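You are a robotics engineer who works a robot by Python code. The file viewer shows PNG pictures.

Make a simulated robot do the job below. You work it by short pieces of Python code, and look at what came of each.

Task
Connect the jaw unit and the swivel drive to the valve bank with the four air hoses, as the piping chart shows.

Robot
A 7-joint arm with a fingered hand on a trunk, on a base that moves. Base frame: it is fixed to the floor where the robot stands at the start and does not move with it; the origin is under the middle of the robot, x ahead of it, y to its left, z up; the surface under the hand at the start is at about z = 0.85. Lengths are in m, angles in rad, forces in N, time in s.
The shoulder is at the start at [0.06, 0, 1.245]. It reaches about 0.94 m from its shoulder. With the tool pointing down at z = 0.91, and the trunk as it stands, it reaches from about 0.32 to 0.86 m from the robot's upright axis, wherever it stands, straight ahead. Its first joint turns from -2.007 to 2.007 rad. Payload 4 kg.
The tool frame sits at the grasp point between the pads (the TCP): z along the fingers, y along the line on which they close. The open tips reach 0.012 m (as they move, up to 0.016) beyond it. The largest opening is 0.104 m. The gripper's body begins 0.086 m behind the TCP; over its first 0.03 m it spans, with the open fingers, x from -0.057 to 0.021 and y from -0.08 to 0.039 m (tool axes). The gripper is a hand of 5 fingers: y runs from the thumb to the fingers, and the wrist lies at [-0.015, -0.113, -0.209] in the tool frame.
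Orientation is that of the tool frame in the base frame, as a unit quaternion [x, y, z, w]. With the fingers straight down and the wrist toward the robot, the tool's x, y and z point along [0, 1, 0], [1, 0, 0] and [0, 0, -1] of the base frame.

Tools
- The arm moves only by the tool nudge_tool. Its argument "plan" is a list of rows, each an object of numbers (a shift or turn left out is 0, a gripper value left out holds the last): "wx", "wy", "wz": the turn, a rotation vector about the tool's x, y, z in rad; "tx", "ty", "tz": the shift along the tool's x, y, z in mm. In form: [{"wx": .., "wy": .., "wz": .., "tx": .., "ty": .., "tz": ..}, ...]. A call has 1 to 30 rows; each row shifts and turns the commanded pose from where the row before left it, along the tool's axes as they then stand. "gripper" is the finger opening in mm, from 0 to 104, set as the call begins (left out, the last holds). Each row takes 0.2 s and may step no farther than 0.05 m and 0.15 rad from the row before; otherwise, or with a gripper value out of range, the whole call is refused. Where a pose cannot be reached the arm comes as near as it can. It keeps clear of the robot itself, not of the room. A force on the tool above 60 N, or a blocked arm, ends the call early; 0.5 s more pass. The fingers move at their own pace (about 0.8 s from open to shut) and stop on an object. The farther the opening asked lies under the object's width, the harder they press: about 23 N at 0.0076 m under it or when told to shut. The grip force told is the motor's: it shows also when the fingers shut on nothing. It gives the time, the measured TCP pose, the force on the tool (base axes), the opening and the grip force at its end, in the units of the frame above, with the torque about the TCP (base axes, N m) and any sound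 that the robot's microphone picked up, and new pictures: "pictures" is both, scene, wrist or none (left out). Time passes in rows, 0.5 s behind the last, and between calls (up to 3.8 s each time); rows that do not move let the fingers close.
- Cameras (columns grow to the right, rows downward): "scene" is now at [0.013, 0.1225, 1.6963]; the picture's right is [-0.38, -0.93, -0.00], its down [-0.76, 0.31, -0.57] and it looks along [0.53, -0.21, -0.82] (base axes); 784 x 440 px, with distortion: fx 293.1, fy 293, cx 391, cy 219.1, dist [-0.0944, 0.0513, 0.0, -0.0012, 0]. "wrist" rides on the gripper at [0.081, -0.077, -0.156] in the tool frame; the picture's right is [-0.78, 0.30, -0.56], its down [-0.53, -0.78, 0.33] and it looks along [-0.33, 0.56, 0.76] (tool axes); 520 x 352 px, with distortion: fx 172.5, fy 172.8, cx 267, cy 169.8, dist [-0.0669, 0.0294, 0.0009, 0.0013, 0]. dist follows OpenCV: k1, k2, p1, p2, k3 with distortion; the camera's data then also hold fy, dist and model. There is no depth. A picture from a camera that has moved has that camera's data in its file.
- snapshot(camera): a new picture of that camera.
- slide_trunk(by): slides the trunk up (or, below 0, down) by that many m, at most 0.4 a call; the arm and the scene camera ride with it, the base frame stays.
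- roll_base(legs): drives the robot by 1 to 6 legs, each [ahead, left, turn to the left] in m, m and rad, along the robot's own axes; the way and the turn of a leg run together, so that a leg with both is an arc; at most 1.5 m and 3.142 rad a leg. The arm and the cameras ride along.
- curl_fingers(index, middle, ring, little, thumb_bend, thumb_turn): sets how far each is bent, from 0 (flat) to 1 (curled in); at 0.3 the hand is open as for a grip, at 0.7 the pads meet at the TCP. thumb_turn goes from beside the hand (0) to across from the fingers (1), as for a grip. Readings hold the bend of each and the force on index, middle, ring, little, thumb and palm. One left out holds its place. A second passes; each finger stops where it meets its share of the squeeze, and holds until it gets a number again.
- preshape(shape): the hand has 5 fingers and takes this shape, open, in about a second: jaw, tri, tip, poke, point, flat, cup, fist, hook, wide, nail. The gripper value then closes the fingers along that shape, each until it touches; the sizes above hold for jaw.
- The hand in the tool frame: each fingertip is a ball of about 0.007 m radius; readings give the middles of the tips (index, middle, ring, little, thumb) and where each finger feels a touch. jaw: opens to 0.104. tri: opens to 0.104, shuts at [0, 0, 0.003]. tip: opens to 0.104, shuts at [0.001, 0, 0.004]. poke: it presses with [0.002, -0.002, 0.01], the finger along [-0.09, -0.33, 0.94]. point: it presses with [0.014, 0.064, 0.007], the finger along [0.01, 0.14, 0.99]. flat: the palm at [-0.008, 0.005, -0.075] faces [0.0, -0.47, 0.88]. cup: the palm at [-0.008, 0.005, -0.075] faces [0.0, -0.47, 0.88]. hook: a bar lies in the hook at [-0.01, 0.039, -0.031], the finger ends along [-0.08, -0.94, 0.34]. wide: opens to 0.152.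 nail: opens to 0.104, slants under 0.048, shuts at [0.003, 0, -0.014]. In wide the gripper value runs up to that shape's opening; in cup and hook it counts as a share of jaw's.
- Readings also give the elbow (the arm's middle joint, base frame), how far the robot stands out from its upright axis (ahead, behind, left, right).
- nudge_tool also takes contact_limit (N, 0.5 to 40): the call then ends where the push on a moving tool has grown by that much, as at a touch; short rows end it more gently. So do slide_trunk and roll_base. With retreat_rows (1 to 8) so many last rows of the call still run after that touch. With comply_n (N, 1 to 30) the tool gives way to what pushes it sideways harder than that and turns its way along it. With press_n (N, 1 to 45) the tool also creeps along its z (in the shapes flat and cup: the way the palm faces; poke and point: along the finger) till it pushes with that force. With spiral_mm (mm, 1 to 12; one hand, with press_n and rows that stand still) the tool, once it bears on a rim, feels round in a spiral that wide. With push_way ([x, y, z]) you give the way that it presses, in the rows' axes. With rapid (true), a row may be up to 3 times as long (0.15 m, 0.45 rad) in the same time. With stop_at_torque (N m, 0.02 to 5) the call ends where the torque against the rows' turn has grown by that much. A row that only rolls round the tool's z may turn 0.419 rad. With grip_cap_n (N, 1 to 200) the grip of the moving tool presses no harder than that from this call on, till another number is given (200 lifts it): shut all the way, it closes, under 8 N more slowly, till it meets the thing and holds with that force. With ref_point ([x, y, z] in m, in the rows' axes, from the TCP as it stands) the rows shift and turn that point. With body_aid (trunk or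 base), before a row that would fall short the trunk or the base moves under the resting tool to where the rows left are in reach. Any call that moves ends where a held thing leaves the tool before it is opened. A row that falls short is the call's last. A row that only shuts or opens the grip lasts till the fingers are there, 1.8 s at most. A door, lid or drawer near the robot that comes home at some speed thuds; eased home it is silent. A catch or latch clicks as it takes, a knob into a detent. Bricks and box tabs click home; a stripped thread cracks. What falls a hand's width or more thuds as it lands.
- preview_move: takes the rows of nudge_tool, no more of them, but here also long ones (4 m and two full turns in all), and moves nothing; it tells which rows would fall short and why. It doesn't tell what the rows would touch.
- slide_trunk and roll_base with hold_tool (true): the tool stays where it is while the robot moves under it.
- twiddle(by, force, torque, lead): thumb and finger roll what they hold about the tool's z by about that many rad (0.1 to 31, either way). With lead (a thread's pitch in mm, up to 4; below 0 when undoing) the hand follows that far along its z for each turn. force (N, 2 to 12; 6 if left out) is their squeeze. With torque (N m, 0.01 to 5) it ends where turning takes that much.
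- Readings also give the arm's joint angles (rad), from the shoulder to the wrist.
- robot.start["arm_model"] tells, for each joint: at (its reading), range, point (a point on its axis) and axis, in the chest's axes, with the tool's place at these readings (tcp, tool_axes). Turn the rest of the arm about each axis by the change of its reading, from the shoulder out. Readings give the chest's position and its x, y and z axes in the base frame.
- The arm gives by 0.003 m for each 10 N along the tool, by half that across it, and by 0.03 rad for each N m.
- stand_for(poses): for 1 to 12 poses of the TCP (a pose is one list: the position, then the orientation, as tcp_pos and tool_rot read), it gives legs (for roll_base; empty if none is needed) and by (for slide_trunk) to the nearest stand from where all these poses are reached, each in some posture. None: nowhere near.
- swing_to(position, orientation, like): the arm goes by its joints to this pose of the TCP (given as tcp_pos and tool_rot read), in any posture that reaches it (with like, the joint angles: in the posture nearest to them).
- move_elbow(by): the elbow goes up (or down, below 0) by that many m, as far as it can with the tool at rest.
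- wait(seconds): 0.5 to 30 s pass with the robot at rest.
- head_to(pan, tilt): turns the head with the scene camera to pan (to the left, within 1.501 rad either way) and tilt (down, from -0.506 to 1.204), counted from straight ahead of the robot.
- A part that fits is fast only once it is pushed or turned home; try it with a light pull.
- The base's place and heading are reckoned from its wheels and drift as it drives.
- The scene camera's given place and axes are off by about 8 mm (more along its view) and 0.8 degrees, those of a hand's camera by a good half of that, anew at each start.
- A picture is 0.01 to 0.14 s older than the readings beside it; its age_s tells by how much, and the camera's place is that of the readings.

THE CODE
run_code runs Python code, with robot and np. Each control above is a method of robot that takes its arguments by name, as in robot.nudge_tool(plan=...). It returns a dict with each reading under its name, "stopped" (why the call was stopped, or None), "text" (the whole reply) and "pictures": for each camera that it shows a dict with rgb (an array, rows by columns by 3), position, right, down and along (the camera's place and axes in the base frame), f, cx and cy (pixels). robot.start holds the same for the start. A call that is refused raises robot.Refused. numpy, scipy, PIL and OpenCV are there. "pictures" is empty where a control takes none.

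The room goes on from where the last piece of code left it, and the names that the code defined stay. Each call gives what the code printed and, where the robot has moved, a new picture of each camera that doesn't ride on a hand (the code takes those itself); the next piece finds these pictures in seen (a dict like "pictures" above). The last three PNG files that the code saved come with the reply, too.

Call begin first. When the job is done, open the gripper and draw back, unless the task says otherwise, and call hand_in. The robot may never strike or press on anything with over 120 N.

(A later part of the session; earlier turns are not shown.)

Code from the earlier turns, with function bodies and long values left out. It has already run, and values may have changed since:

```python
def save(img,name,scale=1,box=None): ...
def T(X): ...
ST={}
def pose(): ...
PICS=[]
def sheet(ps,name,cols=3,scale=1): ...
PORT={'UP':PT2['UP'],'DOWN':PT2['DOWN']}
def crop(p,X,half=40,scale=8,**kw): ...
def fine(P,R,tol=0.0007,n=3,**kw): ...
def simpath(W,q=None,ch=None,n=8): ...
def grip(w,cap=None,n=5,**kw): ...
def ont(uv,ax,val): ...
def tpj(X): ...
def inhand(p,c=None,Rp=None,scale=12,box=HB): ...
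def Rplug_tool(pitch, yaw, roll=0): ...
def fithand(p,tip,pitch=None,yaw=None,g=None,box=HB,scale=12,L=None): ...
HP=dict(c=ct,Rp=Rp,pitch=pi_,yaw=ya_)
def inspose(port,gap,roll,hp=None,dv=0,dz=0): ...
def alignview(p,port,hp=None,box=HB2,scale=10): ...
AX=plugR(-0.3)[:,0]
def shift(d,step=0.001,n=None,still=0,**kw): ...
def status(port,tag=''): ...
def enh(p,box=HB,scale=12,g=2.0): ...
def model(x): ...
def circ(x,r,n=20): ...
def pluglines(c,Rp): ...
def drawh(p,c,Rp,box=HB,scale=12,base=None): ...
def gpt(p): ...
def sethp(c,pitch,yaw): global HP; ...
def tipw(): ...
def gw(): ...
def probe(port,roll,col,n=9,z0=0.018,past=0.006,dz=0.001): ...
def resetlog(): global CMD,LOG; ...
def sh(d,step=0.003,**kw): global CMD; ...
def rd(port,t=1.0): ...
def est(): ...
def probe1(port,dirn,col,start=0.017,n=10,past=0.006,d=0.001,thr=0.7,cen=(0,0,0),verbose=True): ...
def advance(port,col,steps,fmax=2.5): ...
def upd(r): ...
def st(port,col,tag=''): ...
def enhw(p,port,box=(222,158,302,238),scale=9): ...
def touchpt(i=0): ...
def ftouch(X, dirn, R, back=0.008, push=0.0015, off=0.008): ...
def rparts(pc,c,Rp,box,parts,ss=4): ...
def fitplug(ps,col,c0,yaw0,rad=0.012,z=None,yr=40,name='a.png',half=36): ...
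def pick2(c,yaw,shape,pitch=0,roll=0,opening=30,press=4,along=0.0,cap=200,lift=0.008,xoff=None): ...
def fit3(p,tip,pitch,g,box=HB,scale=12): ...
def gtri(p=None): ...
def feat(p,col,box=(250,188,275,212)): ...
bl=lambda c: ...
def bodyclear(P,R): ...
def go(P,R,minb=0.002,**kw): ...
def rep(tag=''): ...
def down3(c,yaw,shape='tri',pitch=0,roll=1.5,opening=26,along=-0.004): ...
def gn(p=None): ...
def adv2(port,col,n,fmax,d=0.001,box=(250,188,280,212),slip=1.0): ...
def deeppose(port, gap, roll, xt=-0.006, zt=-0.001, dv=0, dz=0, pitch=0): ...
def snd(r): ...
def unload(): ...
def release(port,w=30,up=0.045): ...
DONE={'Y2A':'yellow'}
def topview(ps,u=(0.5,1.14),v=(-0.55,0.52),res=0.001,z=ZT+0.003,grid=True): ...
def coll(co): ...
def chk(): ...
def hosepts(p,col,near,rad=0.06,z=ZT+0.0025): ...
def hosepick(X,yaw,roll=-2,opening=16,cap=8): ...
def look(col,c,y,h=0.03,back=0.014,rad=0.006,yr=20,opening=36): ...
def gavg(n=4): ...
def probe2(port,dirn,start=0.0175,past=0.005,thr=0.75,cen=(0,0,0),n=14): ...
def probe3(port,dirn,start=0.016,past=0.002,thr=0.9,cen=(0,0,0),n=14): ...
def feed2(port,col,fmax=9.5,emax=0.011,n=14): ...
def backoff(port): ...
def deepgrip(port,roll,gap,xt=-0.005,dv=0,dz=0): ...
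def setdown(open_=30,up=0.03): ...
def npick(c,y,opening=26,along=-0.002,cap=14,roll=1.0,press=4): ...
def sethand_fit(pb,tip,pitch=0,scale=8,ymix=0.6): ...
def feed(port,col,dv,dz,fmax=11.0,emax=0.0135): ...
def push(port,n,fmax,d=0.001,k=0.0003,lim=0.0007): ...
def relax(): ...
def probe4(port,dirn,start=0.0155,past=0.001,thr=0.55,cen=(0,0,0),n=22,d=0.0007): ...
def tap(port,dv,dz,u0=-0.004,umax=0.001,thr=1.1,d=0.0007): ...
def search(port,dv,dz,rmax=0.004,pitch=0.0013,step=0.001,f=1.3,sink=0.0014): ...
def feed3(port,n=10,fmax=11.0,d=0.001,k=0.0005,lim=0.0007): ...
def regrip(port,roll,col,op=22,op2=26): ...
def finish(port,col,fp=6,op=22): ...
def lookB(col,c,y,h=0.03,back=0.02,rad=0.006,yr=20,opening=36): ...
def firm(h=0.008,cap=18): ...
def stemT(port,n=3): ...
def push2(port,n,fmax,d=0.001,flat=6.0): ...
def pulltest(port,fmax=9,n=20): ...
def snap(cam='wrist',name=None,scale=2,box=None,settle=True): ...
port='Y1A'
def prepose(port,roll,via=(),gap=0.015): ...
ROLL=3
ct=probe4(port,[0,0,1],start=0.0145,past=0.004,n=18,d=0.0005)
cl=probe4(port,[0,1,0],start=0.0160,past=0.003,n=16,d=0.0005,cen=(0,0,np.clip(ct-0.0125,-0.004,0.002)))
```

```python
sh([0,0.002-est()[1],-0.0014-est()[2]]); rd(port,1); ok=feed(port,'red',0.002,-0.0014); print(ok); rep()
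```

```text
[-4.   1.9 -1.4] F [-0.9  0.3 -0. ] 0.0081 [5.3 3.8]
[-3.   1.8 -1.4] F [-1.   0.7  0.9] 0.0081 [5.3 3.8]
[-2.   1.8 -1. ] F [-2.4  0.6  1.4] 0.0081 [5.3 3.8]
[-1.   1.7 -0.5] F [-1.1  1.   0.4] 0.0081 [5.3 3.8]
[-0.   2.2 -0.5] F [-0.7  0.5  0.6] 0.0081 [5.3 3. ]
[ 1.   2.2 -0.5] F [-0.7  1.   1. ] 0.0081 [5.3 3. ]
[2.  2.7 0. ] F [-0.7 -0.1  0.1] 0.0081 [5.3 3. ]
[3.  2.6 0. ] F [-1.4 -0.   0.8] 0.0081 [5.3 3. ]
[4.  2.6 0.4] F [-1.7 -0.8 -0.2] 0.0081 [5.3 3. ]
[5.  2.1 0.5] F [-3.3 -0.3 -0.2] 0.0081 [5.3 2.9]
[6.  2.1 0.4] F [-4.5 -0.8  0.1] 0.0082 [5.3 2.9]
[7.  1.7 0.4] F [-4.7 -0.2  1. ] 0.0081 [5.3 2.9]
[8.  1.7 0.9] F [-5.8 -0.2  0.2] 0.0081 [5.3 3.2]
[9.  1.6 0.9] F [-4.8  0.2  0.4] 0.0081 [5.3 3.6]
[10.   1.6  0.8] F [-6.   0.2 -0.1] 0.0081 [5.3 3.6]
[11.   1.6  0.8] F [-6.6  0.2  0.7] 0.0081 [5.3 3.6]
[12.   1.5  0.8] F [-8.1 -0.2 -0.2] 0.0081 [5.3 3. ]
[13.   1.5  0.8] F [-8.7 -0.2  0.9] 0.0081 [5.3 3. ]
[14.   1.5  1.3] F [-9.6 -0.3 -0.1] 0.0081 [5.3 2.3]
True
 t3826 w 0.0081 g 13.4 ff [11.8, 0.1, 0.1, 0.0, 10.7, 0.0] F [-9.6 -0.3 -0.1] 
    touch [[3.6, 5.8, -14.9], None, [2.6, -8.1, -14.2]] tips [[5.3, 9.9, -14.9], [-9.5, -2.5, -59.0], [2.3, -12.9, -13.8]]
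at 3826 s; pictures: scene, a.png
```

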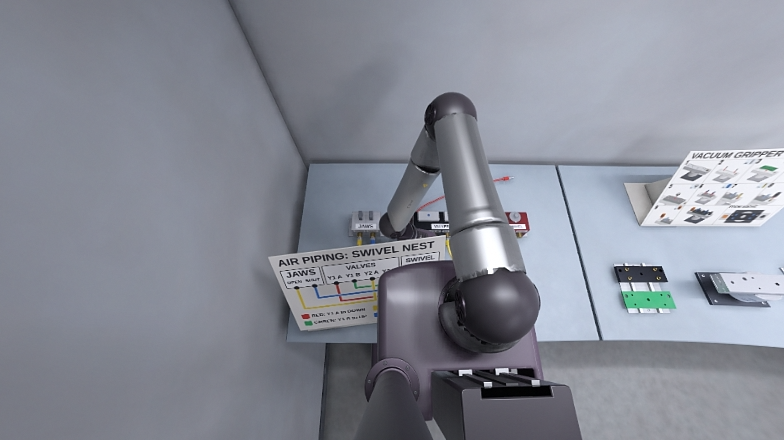

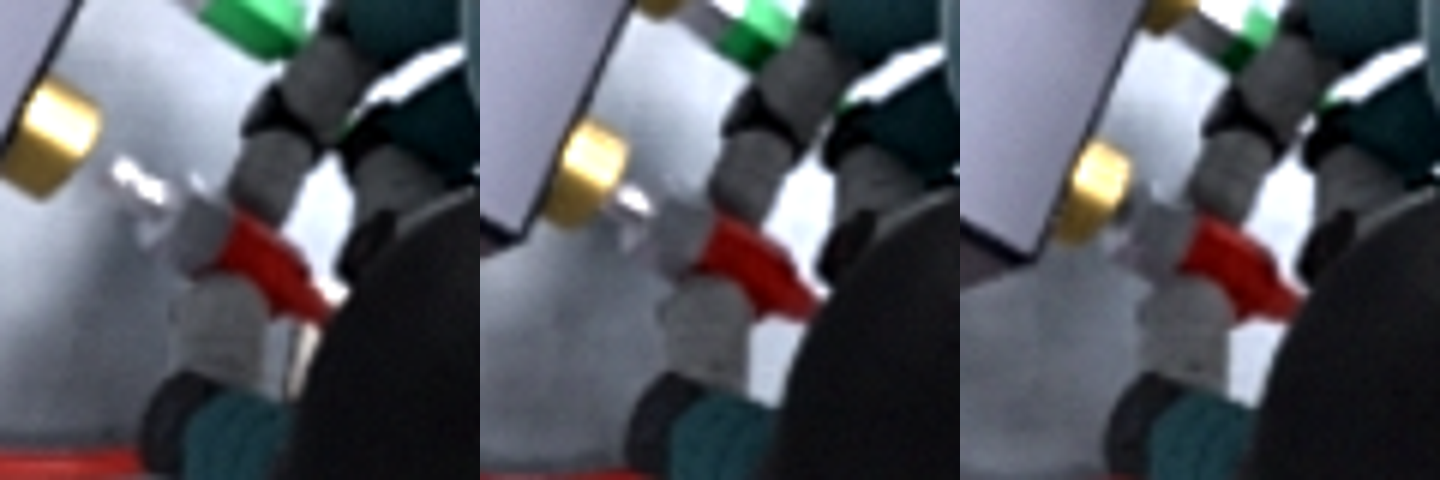

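```python
backoff(port)
P0,R0=pose(); P1,R1=deeppose(port,0.005,ROLL); P2,R2=deeppose(port,0.006,ROLL,xt=-0.0115,dz=-0.001)
q=simpath([(P0+R0@[-0.002,0,-0.05],R0),(P1+R1@[0,0,-0.032],R1),(P2,R2),(P2+[0.02,0,0],R2),(P2+[-0.002,0,0.035],R2)])
pa=regrip(port,ROLL,'red',op=19,op2=22); rep()
```

```text
unloaded [ 0.9  0.3 -1.8]
[0.7526 0.0464 0.9234] clear 0.039 chest 0.111 margin 0.73 |q6|min 0.95 [-0.07  1.45  0.4   1.93  1.52 -0.97  0.34] psi 32 (21, 9)
[0.7557 0.0453 0.9177] clear 0.042 chest 0.122 margin 0.73 |q6|min 0.97 [-0.08  1.46  0.39  1.91  1.5  -0.97  0.34] psi 31 (21, 9)
[0.7493 0.047  0.8847] clear 0.034 chest 0.112 margin 0.75 |q6|min 0.96 [-0.1   1.56  0.36  1.84  1.47 -0.96  0.37] psi 32 (26, 9)
[0.7693 0.047  0.8847] clear 0.036 chest 0.113 margin 0.82 |q6|min 0.96 [-0.08  1.55  0.37  1.8   1.5  -0.96  0.3 ] psi 31 (26, 9)
[0.7473 0.047  0.9197] clear 0.036 chest 0.116 margin 0.72 |q6|min 0.96 [-0.09  1.46  0.39  1.93  1.5  -0.97  0.37] psi 32 (21, 9)
open t3831 w 0.0184 g 0.1 ff [3.1, 0.1, 0.0, 0.0, 0.1, 0.0] F [0.3 1.7 0.4] 
    touch [[5.4, 43.5, -20.2], None, None] tips [[3.7, 14.9, -14.2], [-9.5, -2.5, -59.0], [4.3, -18.0, -15.4]]
P [0.7517 0.0464 0.9238] err 0.0006 0.002 q [-0.07  1.45  0.4   1.93  1.52 -0.97  0.35] psi 32 clr 0.041 F [0.6 0.7 0.3] g 0.1 0.0194  []
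P [0.7545 0.0454 0.9184] err 0.0014 0.007 q [-0.08  1.46  0.39  1.91  1.51 -0.97  0.33] psi 31 clr 0.044 F [ 0.4  0.4 -0.8] g 0.1 0.0208  []
 t3838 w 0.0208 g 0.0 ff [0.0, 0.0, 0.0, 0.1, 0.0, 0.1] F [-0. -0.  0.] 
    touch [None, None, None] tips [[8.9, 18.2, 4.1], [-8.9, 18.1, 3.1], [0.7, -17.8, 2.7]]
at 3838 s; pictures: scene, w.png, a.png
```

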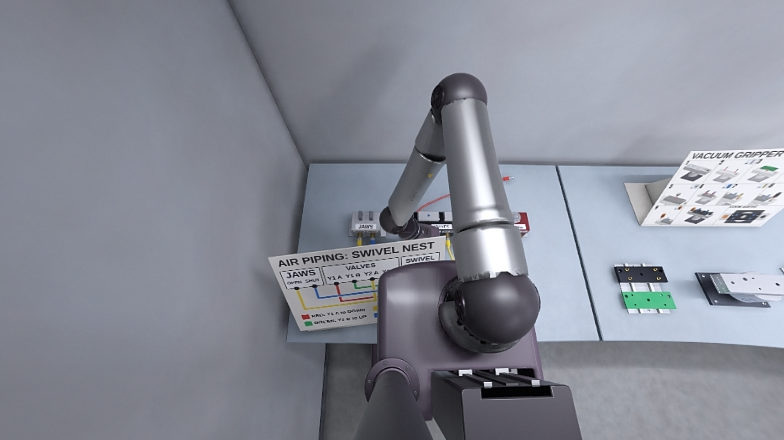

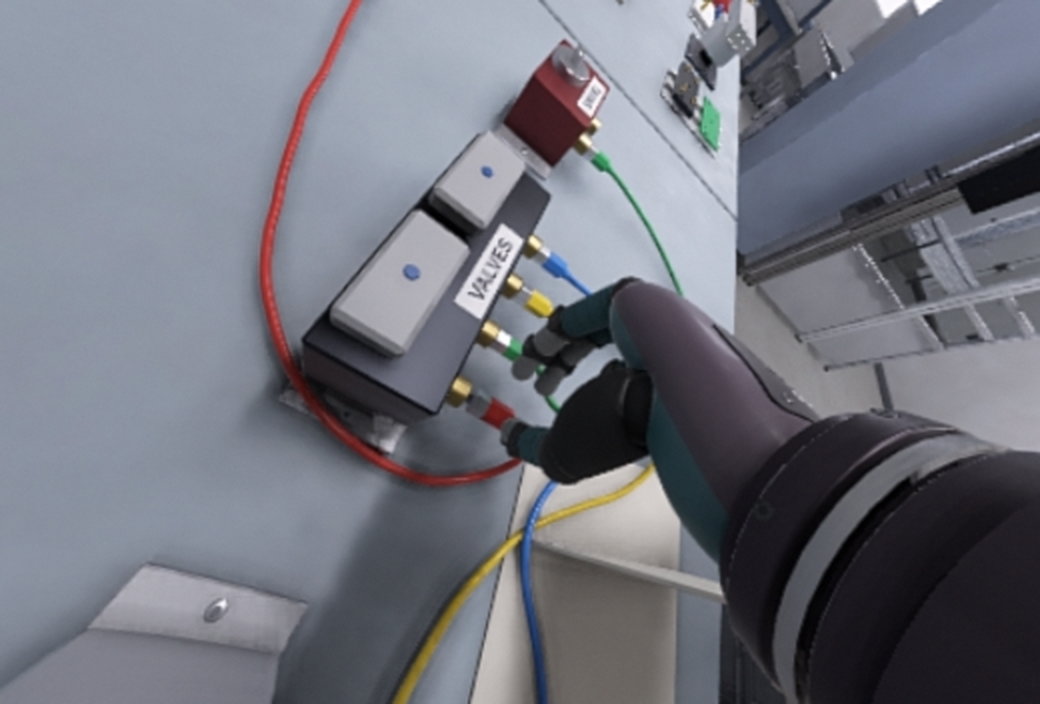

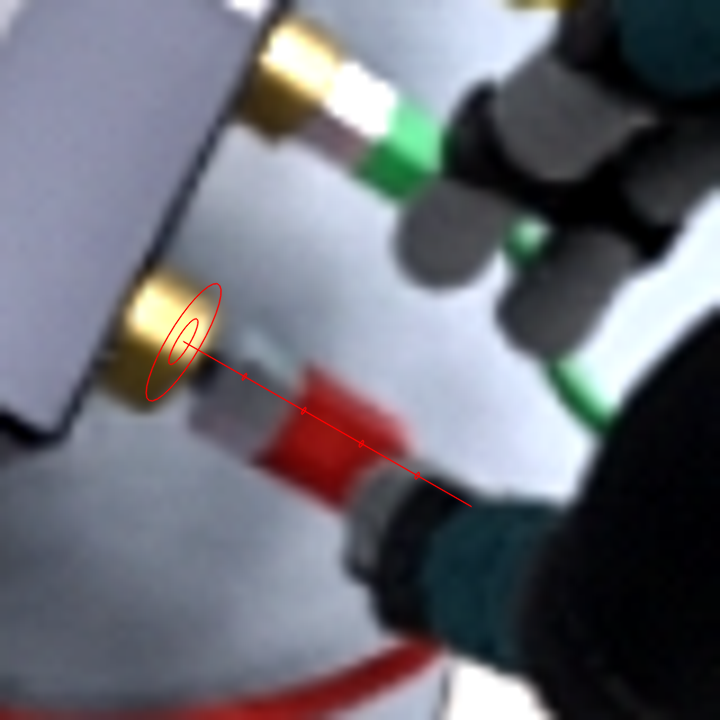

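```python
deepgrip(port,ROLL,0.006,-0.0115,dz=0.0003,dv=0.0015); unload(); print(stemT(port))
```

```text
P [0.7498 0.0474 0.8812] err 0.0050 0.005 q [-0.11  1.56  0.36  1.84  1.46 -0.96  0.38] psi 32 clr 0.032 F [-0.1 -0.2  1.4] g 0.1 0.0208  []
soft t3848 w 0.0059 g 7.0 ff [3.2, 2.5, 0.0, 0.0, 6.6, 0.0] F [-0.3  0.1  0. ] 
    touch [[9.4, 6.5, 3.1], [-6.9, 3.1, 1.3], [-0.4, -8.3, 2.4]] tips [[8.8, 10.9, 4.1], [-8.6, 6.6, 4.1], [-0.5, -13.1, 2.8]]
firm t3850 w 0.0039 g 22.6 ff [10.9, 5.9, 0.1, 0.0, 20.7, 0.0] F [-0.6  0.4  0.1] 
    touch [[7.8, 5.9, 3.2], [-10.2, 2.4, 0.5], [-0.5, -6.5, 0.7]] tips [[7.7, 11.3, 4.7], [-11.1, 4.9, 2.9], [0.1, -11.1, 3.2]]
unloaded [-0.6  0.4  0.1]
(array([ 0.8824,  0.8409, -0.0767]), array([-0.0137, -0.0579, -0.0238]))
at 3851 s; pictures: scene, b.png
```

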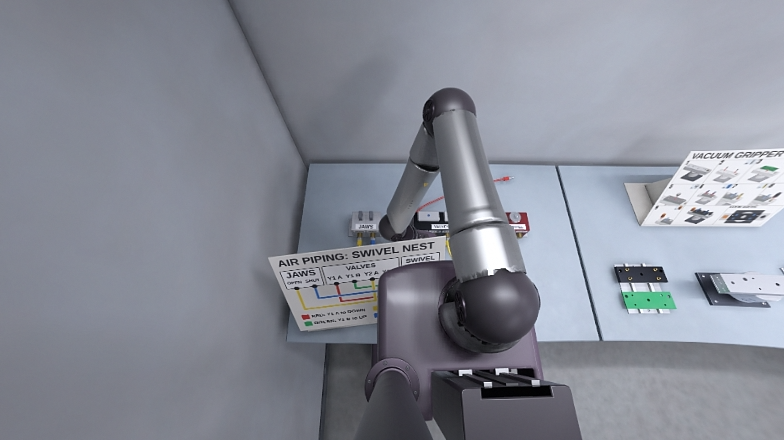

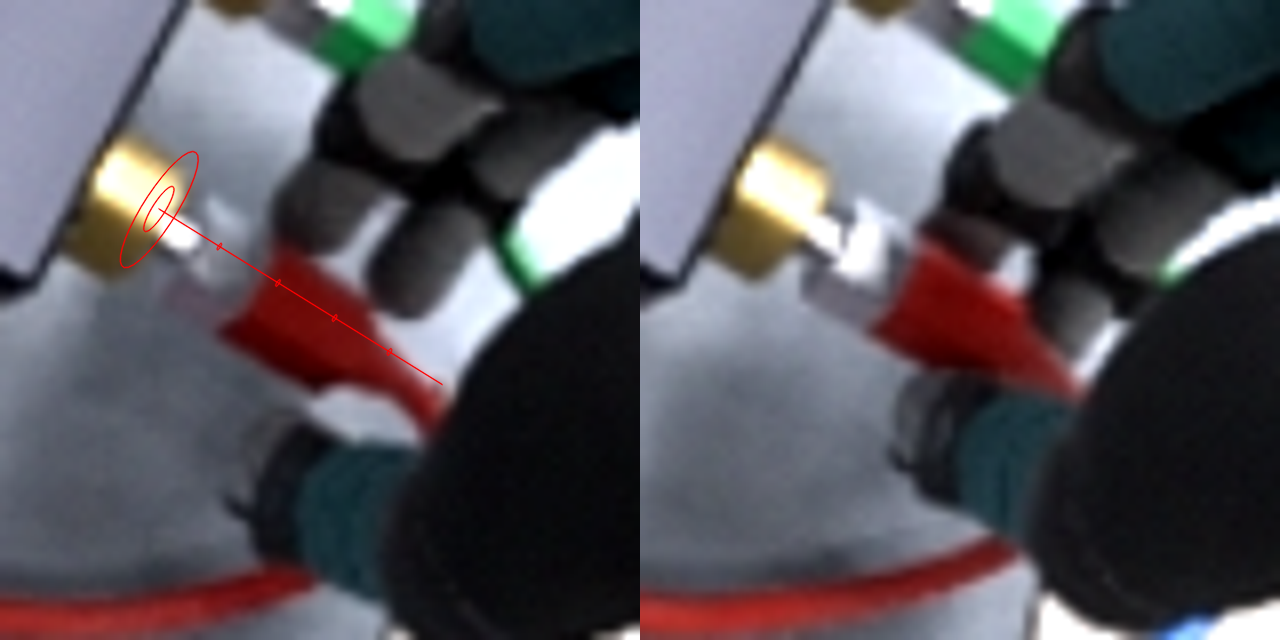

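```python
n0=len(PICS); ok=push2(port,26,31,flat=4.0); print(ok); rep()
```

```text
[-31.2   1.6  -0.4] F [-2.8  0.4  0.6] M [-0.06  0.   -0.01] 0.0041 [10.9, 6.2] 20.3 x [  7.7 -11.1  -0.5] 
[-30.7   0.6  -1.4] F [-6.9  0.6  0.8] M [-0.01 -0.03 -0.04] 0.0039 [11.1, 6.5] 19.9 x [  7.7 -11.1  -0.5] 
[-30.2   0.4  -1.9] F [-9.   0.6  0.8] M [-0.01 -0.01 -0.05] 0.0039 [10.8, 6.9] 19.8 x [  7.7 -11.1  -2.5] 
[-29.8   0.6  -0.7] F [-12.5   0.3   0.2] M [ 0.   -0.04 -0.05] 0.0039 [11.0, 7.4] 19.5 x [  6.8 -10.2  -2.5] 
[-29.7   0.5  -0.6] F [-13.2   0.7   0. ] M [-0.03 -0.02 -0.1 ] 0.0039 [10.9, 7.2] 19.7 x [  6.8 -11.2  -1.7] 
[-29.3   0.4  -0.6] F [-14.4   0.6  -0.2] M [ 0.01 -0.05 -0.06] 0.0039 [11.0, 7.6] 19.7 x [  6.8 -11.2  -3. ] 
[-29.1   2.1  -2. ] F [-15.3   0.3  -0.1] M [-0.01 -0.03 -0.06] 0.0039 [10.9, 8.3] 19.4 x [  6.8 -11.5  -3. ] 
[-29.1   2.1  -2. ] F [-15.    0.3  -0. ] M [-0.03 -0.05 -0.05] 0.0039 [10.8, 8.3] 19.4 x [  6.8 -11.5  -3. ] 
[-28.    1.2  -1.6] F [-16.5   0.2  -0.2] M [ 0.01 -0.01 -0.08] 0.0036 [10.9, 8.5] 18.9 x [  6.8 -11.5  -3. ] 
[-26.4   1.9  -0.9] F [-17.8  -0.1   0. ] M [-0.02 -0.05 -0.06] 0.0036 [11.5, 8.8] 18.6 x [  6.6 -11.5  -3.6] 
[-25.8   1.8  -1.4] F [-17.8   0.5   0. ] M [-0.   -0.01 -0.08] 0.0036 [11.0, 8.6] 18.6 x [  6.6 -10.6  -3.5] 
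[-26.3   1.2  -0.6] F [-19.1   0.8  -0.1] M [-0.04 -0.04 -0.14] 0.0035 [11.2, 9.3] 18.5 x [  6.6 -10.6  -4.3] 
[-26.2   1.8  -1.5] F [-20.9   0.   -0.1] M [-0.03 -0.01 -0.11] 0.0034 [11.9, 9.8] 18.1 x [  6.6 -10.6  -4.3] 
[-26.2   1.9  -1.5] F [-20.8   0.2  -0.1] M [-0.04 -0.02 -0.13] 0.0034 [11.7, 9.9] 18.2 x [  6.6 -10.6  -4.3] 
[-25.1   3.   -3.1] F [-21.4  -0.6  -0.1] M [-0.02 -0.   -0.08] 0.0034 [12.1, 11.1] 17.9 x [  6.6 -10.6  -6. ] 
[-24.3   3.   -2.7] F [-22.7   0.8  -0. ] M [-0.05 -0.01 -0.1 ] 0.0032 [11.1, 13.1] 17.8 x [  6.6 -10.6  -4.8] 
[-23.    4.1  -3.4] F [-23.7  -1.1  -0.6] M [-0.01  0.01 -0.1 ] 0.0031 [12.2, 13.8] 17.0 x [  6.6 -10.6  -4.8] 
[-22.9   4.1  -3.6] F [-25.1  -1.1  -0.6] M [-0.    0.03 -0.11] 0.0031 [12.4, 14.8] 16.7 x [  6.6 -11.4  -4.2] 
[-22.7   4.3  -3.7] F [-25.4  -1.7  -0.8] M [-0.    0.02 -0.1 ] 0.0031 [12.4, 15.1] 16.7 x [  6.6 -11.4  -4.2] 
[-23.7   5.3  -4.2] F [-28.3  -2.8  -2.6] M [ 0.02 -0.01 -0.04] 0.0031 [13.8, 17.1] 16.7 x [  7.  -10.8  -4.2] 
[-23.4   5.2  -4.2] F [-30.4  -2.   -3. ] M [ 0.01  0.   -0.08] 0.0031 [13.4, 18.2] 17.0 x [  6.7 -10.8  -4.2] 
[-23.3   5.3  -4.3] F [-30.4  -1.8  -3.1] M [ 0.   -0.03 -0.09] 0.0031 [13.3, 18.4] 17.0 x [  6.7 -10.8  -4.2] 
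[-22.9   3.8  -4.3] F [-32.2  -3.2  -3.3] M [ 0.03 -0.03 -0.07] 0.0031 [14.0, 19.7] 16.6 x [  6.4 -10.8  -4.2] 
False
 t3898 w 0.0031 g 22.4 ff [14.0, 19.7, 0.0, 0.0, 16.6, 0.1] F [-32.   -3.3  -3.4] 
    touch [[8.1, 10.4, -0.8], [-8.7, 7.7, -0.6], [-4.1, -2.3, -3.3]] tips [[6.4, 11.6, 4.2], [-10.8, 5.4, 4.8], [-4.2, -5.7, 1.2]]
at 3898 s; pictures: scene, a.png
```

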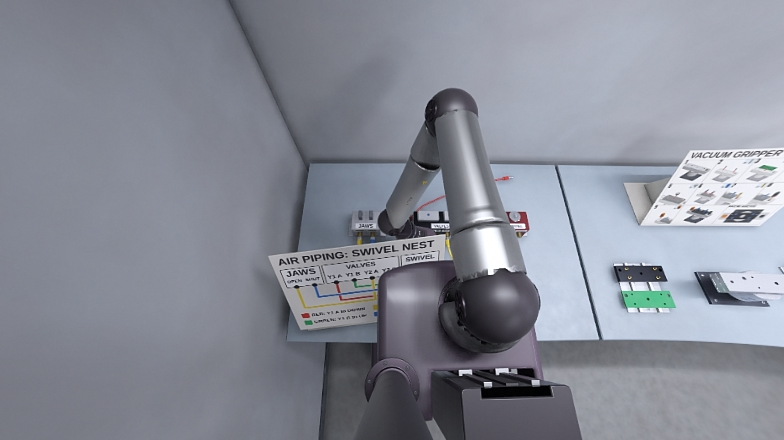

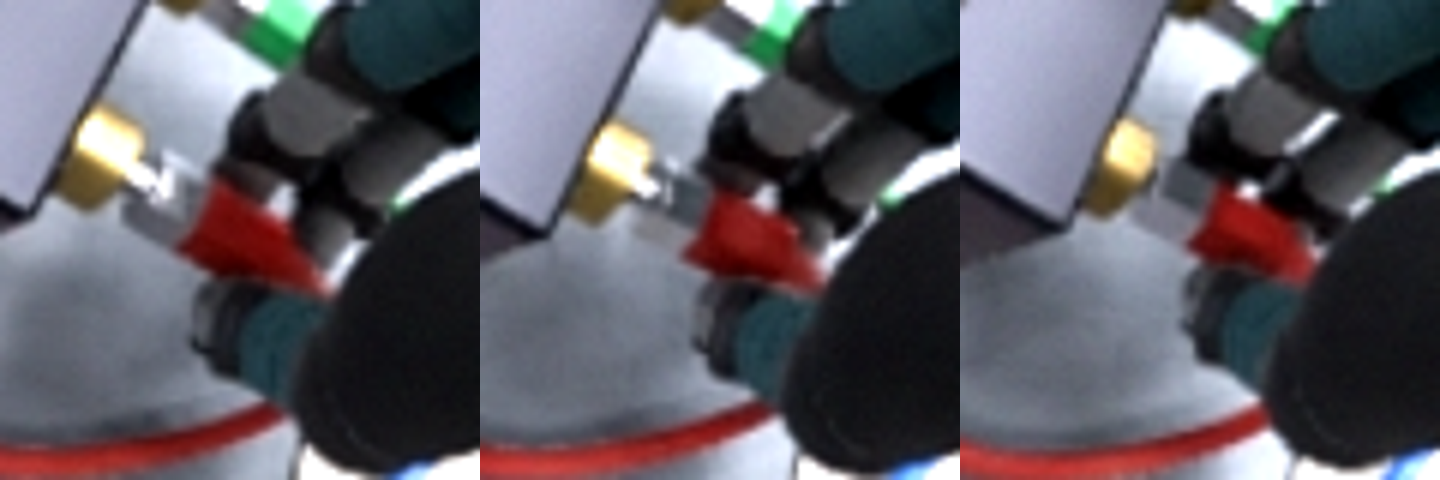

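```python
ok=push2(port,12,42,flat=4.0); print(ok); rep()
```

```text
[-22.6   3.7  -4.5] F [-33.6  -1.9  -3.3] M [ 0.05 -0.02 -0.15] 0.0031 [13.4, 20.8] 17.0 x [  7.3 -10.8  -4.2] 
[-21.1   4.6  -3.6] F [-33.7  -2.9  -4.4] M [ 0.07 -0.08 -0.11] 0.0031 [13.6, 21.7] 16.5 x [  6.9 -10.8  -4.2] 
   >> {'heard': 'snap'}
[-17.8   4.5  -4.2] F [-30.5  -3.   -3.6] M [ 0.03 -0.05 -0.12] 0.0031 [13.9, 20.2] 16.6 x [  6.9 -10.8  -4.7] {'heard': 'snap'}
True
 t3904 w 0.0031 g 23.1 ff [13.9, 20.2, 0.1, 0.1, 16.6, 0.0] F [-30.2  -2.9  -3.6] 
    touch [[7.7, 10.3, -2.8], [-10.2, 7.8, 0.8], [-4.3, -2.0, -3.9]] tips [[6.9, 10.5, 5.0], [-10.8, 5.4, 4.8], [-4.7, -5.5, 0.0]]
at 3904 s; pictures: scene, a.png
```

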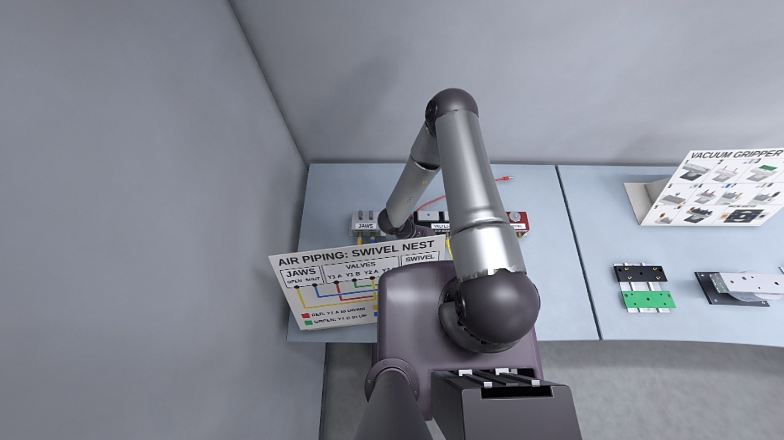

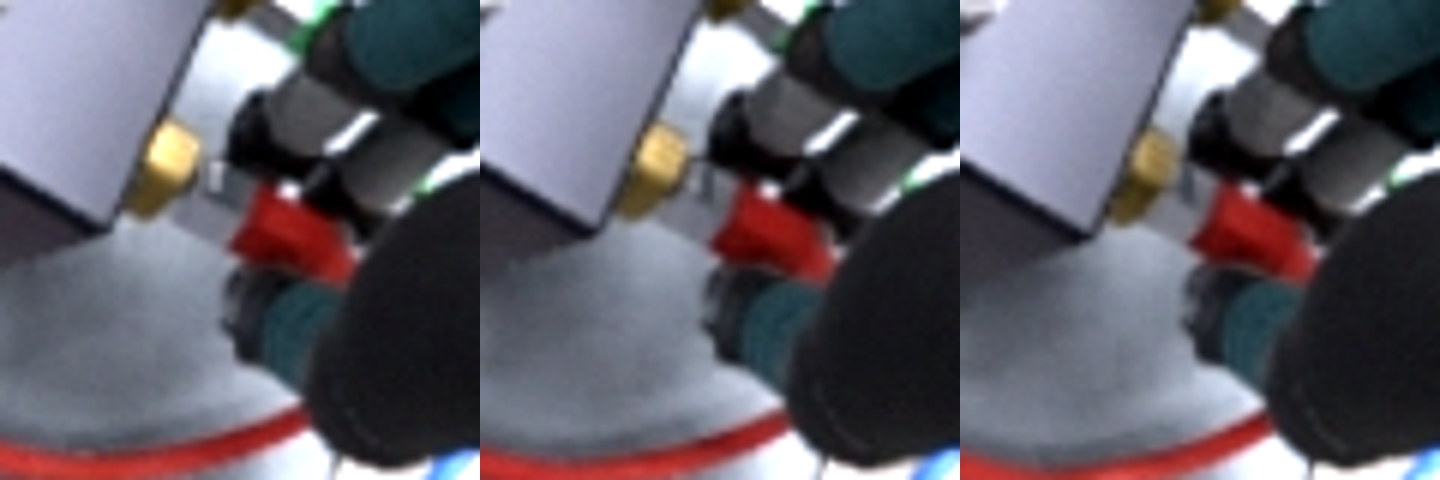

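```python
def unload2():
    for k in range(14):
        F=T(ST['r']['mean force'])
        if np.linalg.norm(F)<2.0: break
        shift(np.clip(F*0.00035,-0.003,0.003),n=2,still=3)
    print('unloaded',T(ST['r']['mean force']).round(1))
unload2(); grip(22); P0,R0=pose(); go(P0+R0@[0,0,-0.035]+[-0.006,0,0],R0,step=0.006); pA0=snap('wrist','w.png',2); DONE[port]='red'
X=PORT[port]+[-0.015,0,0]; save(crop(pA0,X,26,12)[0],'a.png')
```

```text
unloaded [-1.3  0.  -0.5]
P [0.7538 0.0501 0.9176] err 0.0029 0.002 q [-0.09  1.46  0.39  1.92  1.5  -0.97  0.35] psi 31 clr 0.041 F [ 0.4 -0.2 -0.1] g 0.0 0.0235  []
at 3919 s; pictures: scene, w.png, a.png
```

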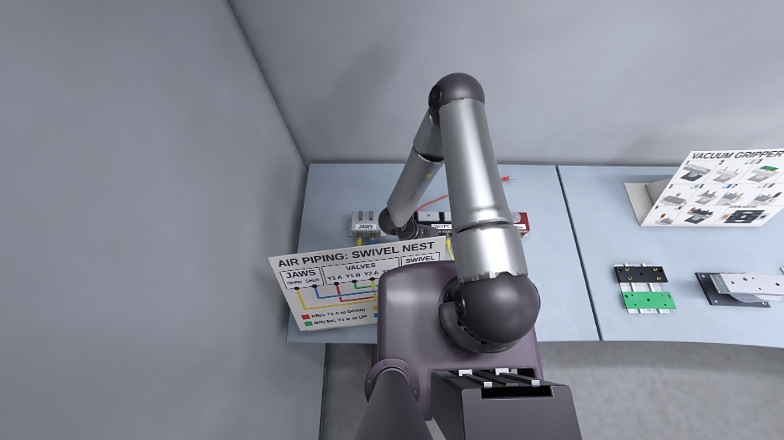

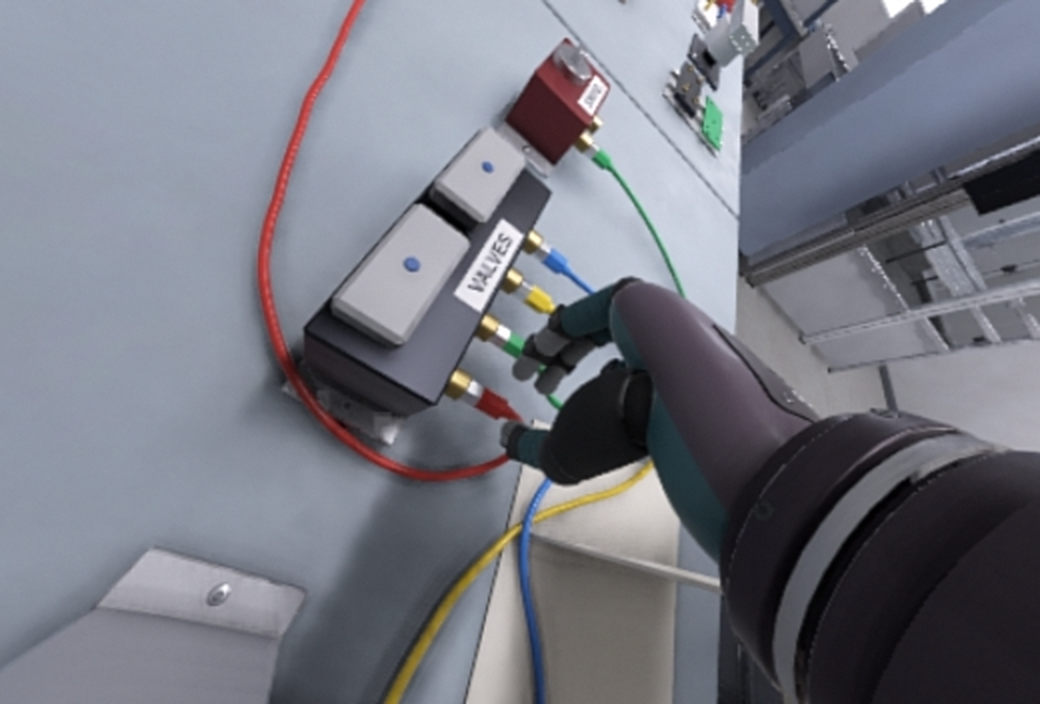

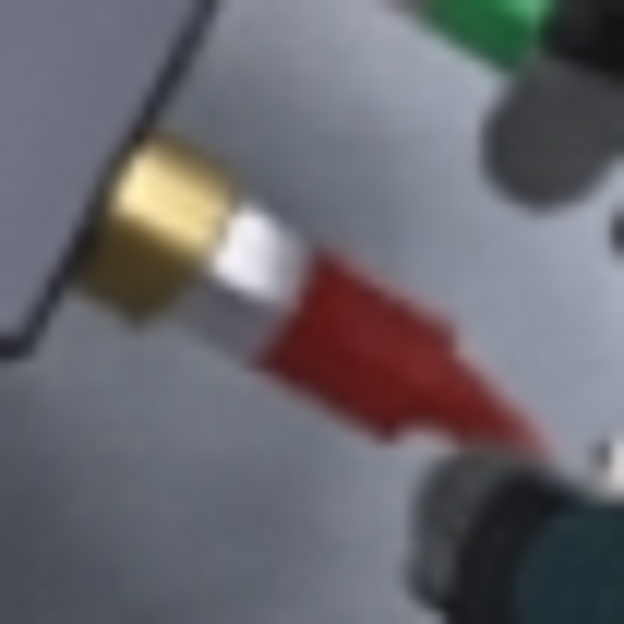

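```python
grip(21); deepgrip(port,ROLL,0.0,-0.004,dz=0.0003,dv=0.0015); unload()
for i in range(14):
    F,M=stemT(port,2); print(((pose()[0]-PORT[port])*1000).round(1),F.round(1),M.round(2),np.array(ST['r']['fingertips'])[[0,1,4],0])
    if F[0]>14: break
    lat=np.clip(np.where(np.abs(F)>0.8,F,0)*0.0003,-0.0007,0.0007)*[0,1,1]
    shift(-AX*0.0015+lat,n=2,still=2)
pA1=snap(settle=False)
for k in range(8):
    F=T(ST['r']['mean force'])
    if F[0]<2.5: break
    shift(AX*min(0.002,F[0]*0.0003),n=1,still=3)
print(T(ST['r']['mean force'])); grip(22); P0,R0=pose(); go(P0+R0@[0,0,-0.035],R0,step=0.006); go(pA0['P'],pA0['R'],step=0.006); fine(pA0['P'],pA0['R']); pA2=snap()
sheet([crop(q_,X,26,11)[0] for q_ in (pA0,pA1,pA2)],'a.png',3)
```

```text
P [0.7628 0.0488 0.8869] err 0.0009 0.004 q [-0.1   1.54  0.36  1.82  1.49 -0.95  0.32] psi 31 clr 0.047 F [0.  0.8 0.8] g 0.1 0.0216  []
soft t3926 w 0.0093 g 7.8 ff [3.1, 3.1, 0.1, 0.1, 7.0, 0.0] F [0.1 0.3 0.1] 
    touch [[7.8, 6.9, -0.3], [-7.5, 5.5, 0.9], [0.3, -7.8, -1.7]] tips [[7.9, 11.0, 4.2], [-8.7, 10.0, 3.6], [0.2, -13.1, 2.6]]
firm t3928 w 0.0069 g 23.1 ff [10.6, 10.0, 0.0, 0.1, 20.1, 0.0] F [-0.3  1.1 -0. ] 
    touch [[9.7, 7.2, 0.2], [-8.2, 6.6, 1.2], [0.0, -6.1, -0.7]] tips [[10.0, 10.5, 4.4], [-8.5, 10.5, 3.7], [0.0, -10.7, 1.9]]
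unloaded [-0.3  1.1 -0. ]
[-18.9   0.5  -0.6] [-0.1  0.5 -2.1] [-0.02  0.02 -0.02] [ 0.0086 -0.0085  0.    ]
[-18.4   0.7  -1.3] [1.6 2.7 0.1] [ 0.01  0.04 -0.03] [ 0.0086 -0.0085  0.    ]
[-18.7   1.   -1.3] [4.1 0.9 0.1] [0.01 0.05 0.  ] [ 0.0086 -0.0085  0.0011]
[-18.9   0.6  -1.9] [ 7.6  0.6 -0. ] [0.   0.05 0.02] [ 0.0086 -0.0085  0.0011]
[-19.    0.6  -1.9] [8.  0.8 0.1] [0.   0.06 0.03] [ 0.0086 -0.0085  0.0011]
[-19.    0.9  -1.6] [11.3  0.6 -0.2] [ 0.02 -0.    0.03] [ 0.0075 -0.0085  0.0007]
[-22.    0.4  -1.7] [12.6 -0.  -0.6] [-0.01  0.02  0.01] [ 0.0099 -0.0085  0.0015]
[-23.4   2.7  -3.2] [10.6  0.4 -1.6] [ 0.01 -0.05 -0.07] [ 0.0101 -0.0137  0.0017]
[-23.9   3.   -3.1] [10.5  2.7 -2.9] [ 0.04 -0.05 -0.05] [ 0.0101 -0.0128  0.0017]
[-24.3   3.   -3.2] [11.8  3.1 -1.6] [ 0.04 -0.05 -0.02] [ 0.0101 -0.0129  0.0025]
[-26.7   4.   -4.6] [13.   3.  -0.4] [ 0.04 -0.03 -0.03] [ 0.0101 -0.0127  0.004 ]
[-27.7   4.4  -3.5] [14.1  1.7 -2.1] [ 0.04 -0.05 -0.03] [ 0.0101 -0.0127  0.0038]
[ 2.4715  2.45   -0.02  ]
P [0.7514 0.0502 0.919 ] err 0.0022 0.002 q [-0.09  1.46  0.39  1.92  1.52 -0.97  0.34] psi 31 clr 0.042 F [-0.4  0.1  0.3] g 0.0 0.0218  []
P [0.754  0.0472 0.9205] err 0.0013 0.005 q [-0.09  1.46  0.39  1.92  1.52 -0.97  0.34] psi 31 clr 0.044 F [ 0.2  0.8 -0.5] g 0.0 0.0218  []
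at 3964 s; pictures: scene, b.png, a.png
```

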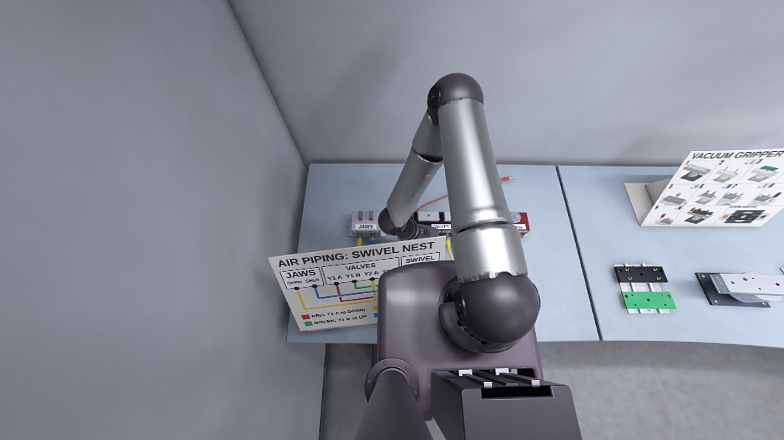

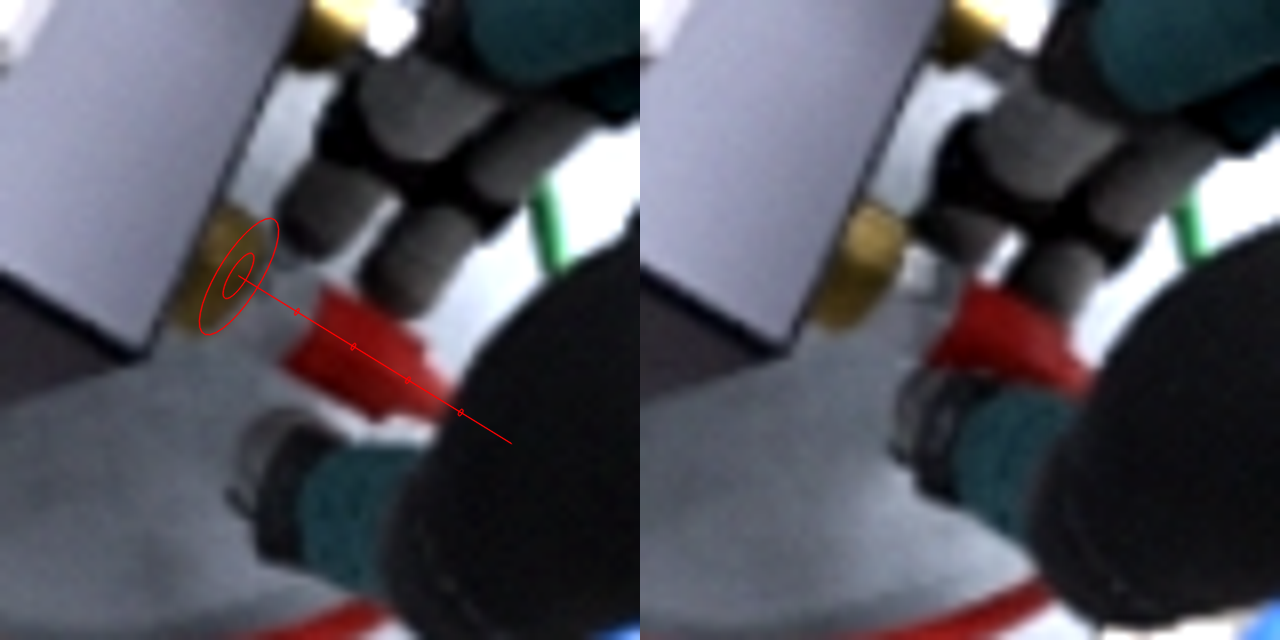

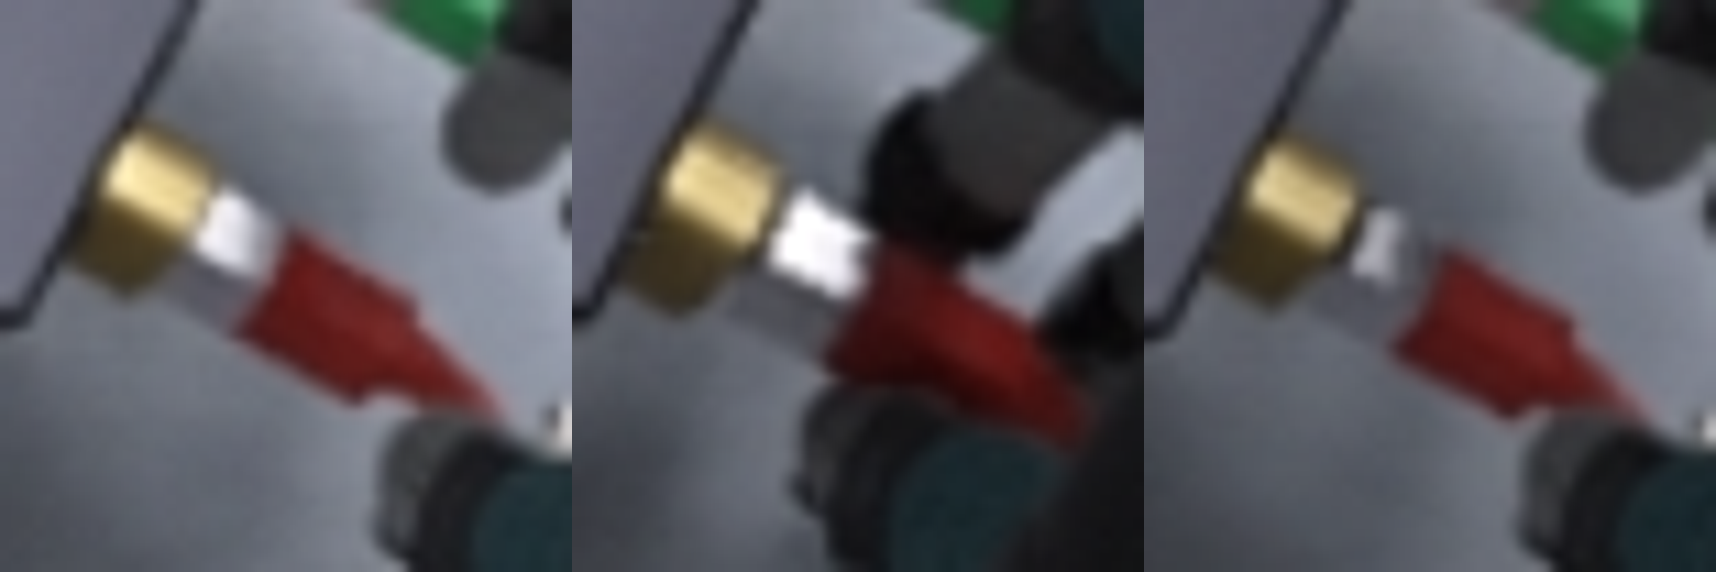

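```python
DONE['UP']='green'
grip(21); P,R=deeppose(port,0.002,ROLL,xt=-0.0115,dv=0.0015,dz=0.0003); go(P+R@[0,0,-0.03],R,step=0.006)
deepgrip(port,ROLL,0.002,-0.0115,dz=0.0003,dv=0.0015); unload()
ok=push2(port,20,22,flat=4.0)
unload2(); grip(22); P0,R0=pose(); go(P0+R0@[0,0,-0.035],R0,step=0.006); go(pA0['P'],pA0['R'],step=0.006); fine(pA0['P'],pA0['R']); pA3=snap()
sheet([crop(q_,X,26,11)[0] for q_ in (pA0,pA2,pA3)],'a.png',3)
```

```text
P [0.754  0.0463 0.9157] err 0.0011 0.003 q [-0.09  1.47  0.38  1.91  1.51 -0.97  0.35] psi 31 clr 0.043 F [ 0.  -0.3  0. ] g 0.0 0.0204  []
P [0.7532 0.0487 0.8868] err 0.0008 0.009 q [-0.11  1.55  0.36  1.84  1.48 -0.95  0.36] psi 31 clr 0.038 F [0.  0.  0.7] g 0.1 0.0204  []
soft t3971 w 0.0038 g 8.1 ff [4.6, 2.4, 0.0, 0.1, 8.1, 0.0] F [-0.2 -0.1  0.1] 
    touch [[8.9, 7.6, 0.4], [-7.8, 3.2, 1.6], [0.3, -6.8, -0.9]] tips [[9.4, 10.9, 5.5], [-9.4, 9.3, 4.1], [0.2, -11.2, 2.5]]
firm t3973 w 0.0044 g 22.7 ff [11.4, 5.6, 0.0, 0.1, 21.3, 0.0] F [ 0.4  1.3 -0. ] 
    touch [[7.8, 9.8, -0.6], [-10.5, 4.5, -1.8], [0.2, -5.0, -1.7]] tips [[8.4, 10.7, 3.8], [-12.7, 5.9, 3.3], [-1.8, -8.2, 2.4]]
unloaded [ 0.4  1.3 -0. ]
[-26.    1.9  -0.4] F [-3.1  2.9  0.4] M [ 0.02 -0.06 -0.1 ] 0.0044 [11.4, 5.4] 21.2 x [  8.4 -12.7  -1.8] 
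[-26.    2.2  -1.8] F [-5.5  2.1 -0. ] M [ 0.   -0.02 -0.09] 0.0045 [11.6, 5.4] 20.4 x [  8.4 -12.7  -1.5] 
[-25.9   2.3  -1.7] F [-7.6  0.8  0.3] M [-0.01 -0.01 -0.07] 0.0045 [12.3, 5.5] 20.3 x [  8.4 -12.7  -1.5] 
[-24.8   2.4  -2.1] F [-10.2   1.1  -0. ] M [-0.03 -0.03 -0.1 ] 0.0045 [12.8, 5.9] 20.1 x [  8.4 -12.7  -2. ] 
[-24.4   2.4  -2.4] F [-11.2   0.8  -0.1] M [ 0.03 -0.03 -0.06] 0.0045 [12.8, 6.0] 19.8 x [  8.4 -12.7  -2. ] 
[-24.7   2.8  -2.6] F [-12.6   0.6  -0.1] M [ 0.05 -0.03 -0.11] 0.0045 [12.8, 6.2] 19.6 x [  8.4 -12.7  -2.3] 
[-24.6   2.8  -2.7] F [-12.9   0.9   0.2] M [ 0.02 -0.03 -0.12] 0.0045 [13.0, 6.3] 19.7 x [  8.4 -12.7  -2.3] 
[-23.4   1.8  -1. ] F [-15.4  -0.2  -0.2] M [ 0.   -0.07 -0.14] 0.0047 [13.6, 6.6] 19.0 x [  8.4 -12.7  -3.9] 
[-24.9   3.2  -3. ] F [-15.8  -0.5   0.1] M [ 0.02  0.   -0.14] 0.0047 [13.7, 6.6] 18.5 x [  8.4 -12.7  -3.8] 
[-24.7   3.5  -2.6] F [-17.6  -0.7  -0.1] M [ 0.03 -0.01 -0.15] 0.0047 [14.3, 6.9] 18.4 x [  8.4 -12.7  -3.8] 
[-22.8   2.8  -2.6] F [-17.6  -1.    0.3] M [ 0.03 -0.   -0.13] 0.0048 [14.0, 6.9] 18.2 x [  8.4 -12.7  -3.5] 
[-21.5   2.9  -1.8] F [-17.8  -1.1  -0.2] M [ 0.02 -0.03 -0.16] 0.0047 [14.4, 7.4] 18.0 x [  8.4 -12.7  -3.5] 
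[-21.1   4.6  -2.2] F [-19.2  -2.1  -0.6] M [ 0.05 -0.06 -0.1 ] 0.0048 [14.8, 7.7] 17.6 x [  7.9 -12.7  -3.5] 
[-21.5   5.1  -2.1] F [-20.6  -2.9  -0.7] M [ 0.05 -0.04 -0.09] 0.0048 [15.0, 8.1] 17.3 x [  7.9 -12.7  -3.5] 
[-20.2   5.8  -2.2] F [-20.6  -2.8  -0.2] M [ 0.04 -0.05 -0.09] 0.0048 [14.5, 8.6] 17.2 x [  7.9 -12.7  -3.5] 
[-20.    5.6  -2.2] F [-21.5  -1.7  -0.6] M [ 0.04 -0.09 -0.1 ] 0.0048 [14.3, 9.0] 17.6 x [  7.9 -12.7  -3.5] 
[-19.7   6.4  -4. ] F [-23.2  -2.8  -1.1] M [ 0.05 -0.04 -0.08] 0.0047 [15.0, 9.7] 17.2 x [  7.9 -12.7  -5.2] 
unloaded [-1.   0.6 -0.4]
P [0.7591 0.0509 0.9198] err 0.0015 0.000 q [-0.09  1.46  0.39  1.91  1.53 -0.97  0.33] psi 31 clr 0.045 F [-0.   1.4 -1.1] g 0.0 0.0215  []
P [0.7544 0.0485 0.9202] err 0.0011 0.004 q [-0.09  1.46  0.38  1.92  1.52 -0.96  0.35] psi 31 clr 0.040 F [ 0.3 -0.4 -0.2] g 0.1 0.0215  []
at 4023 s; pictures: scene, b.png, a.png
```

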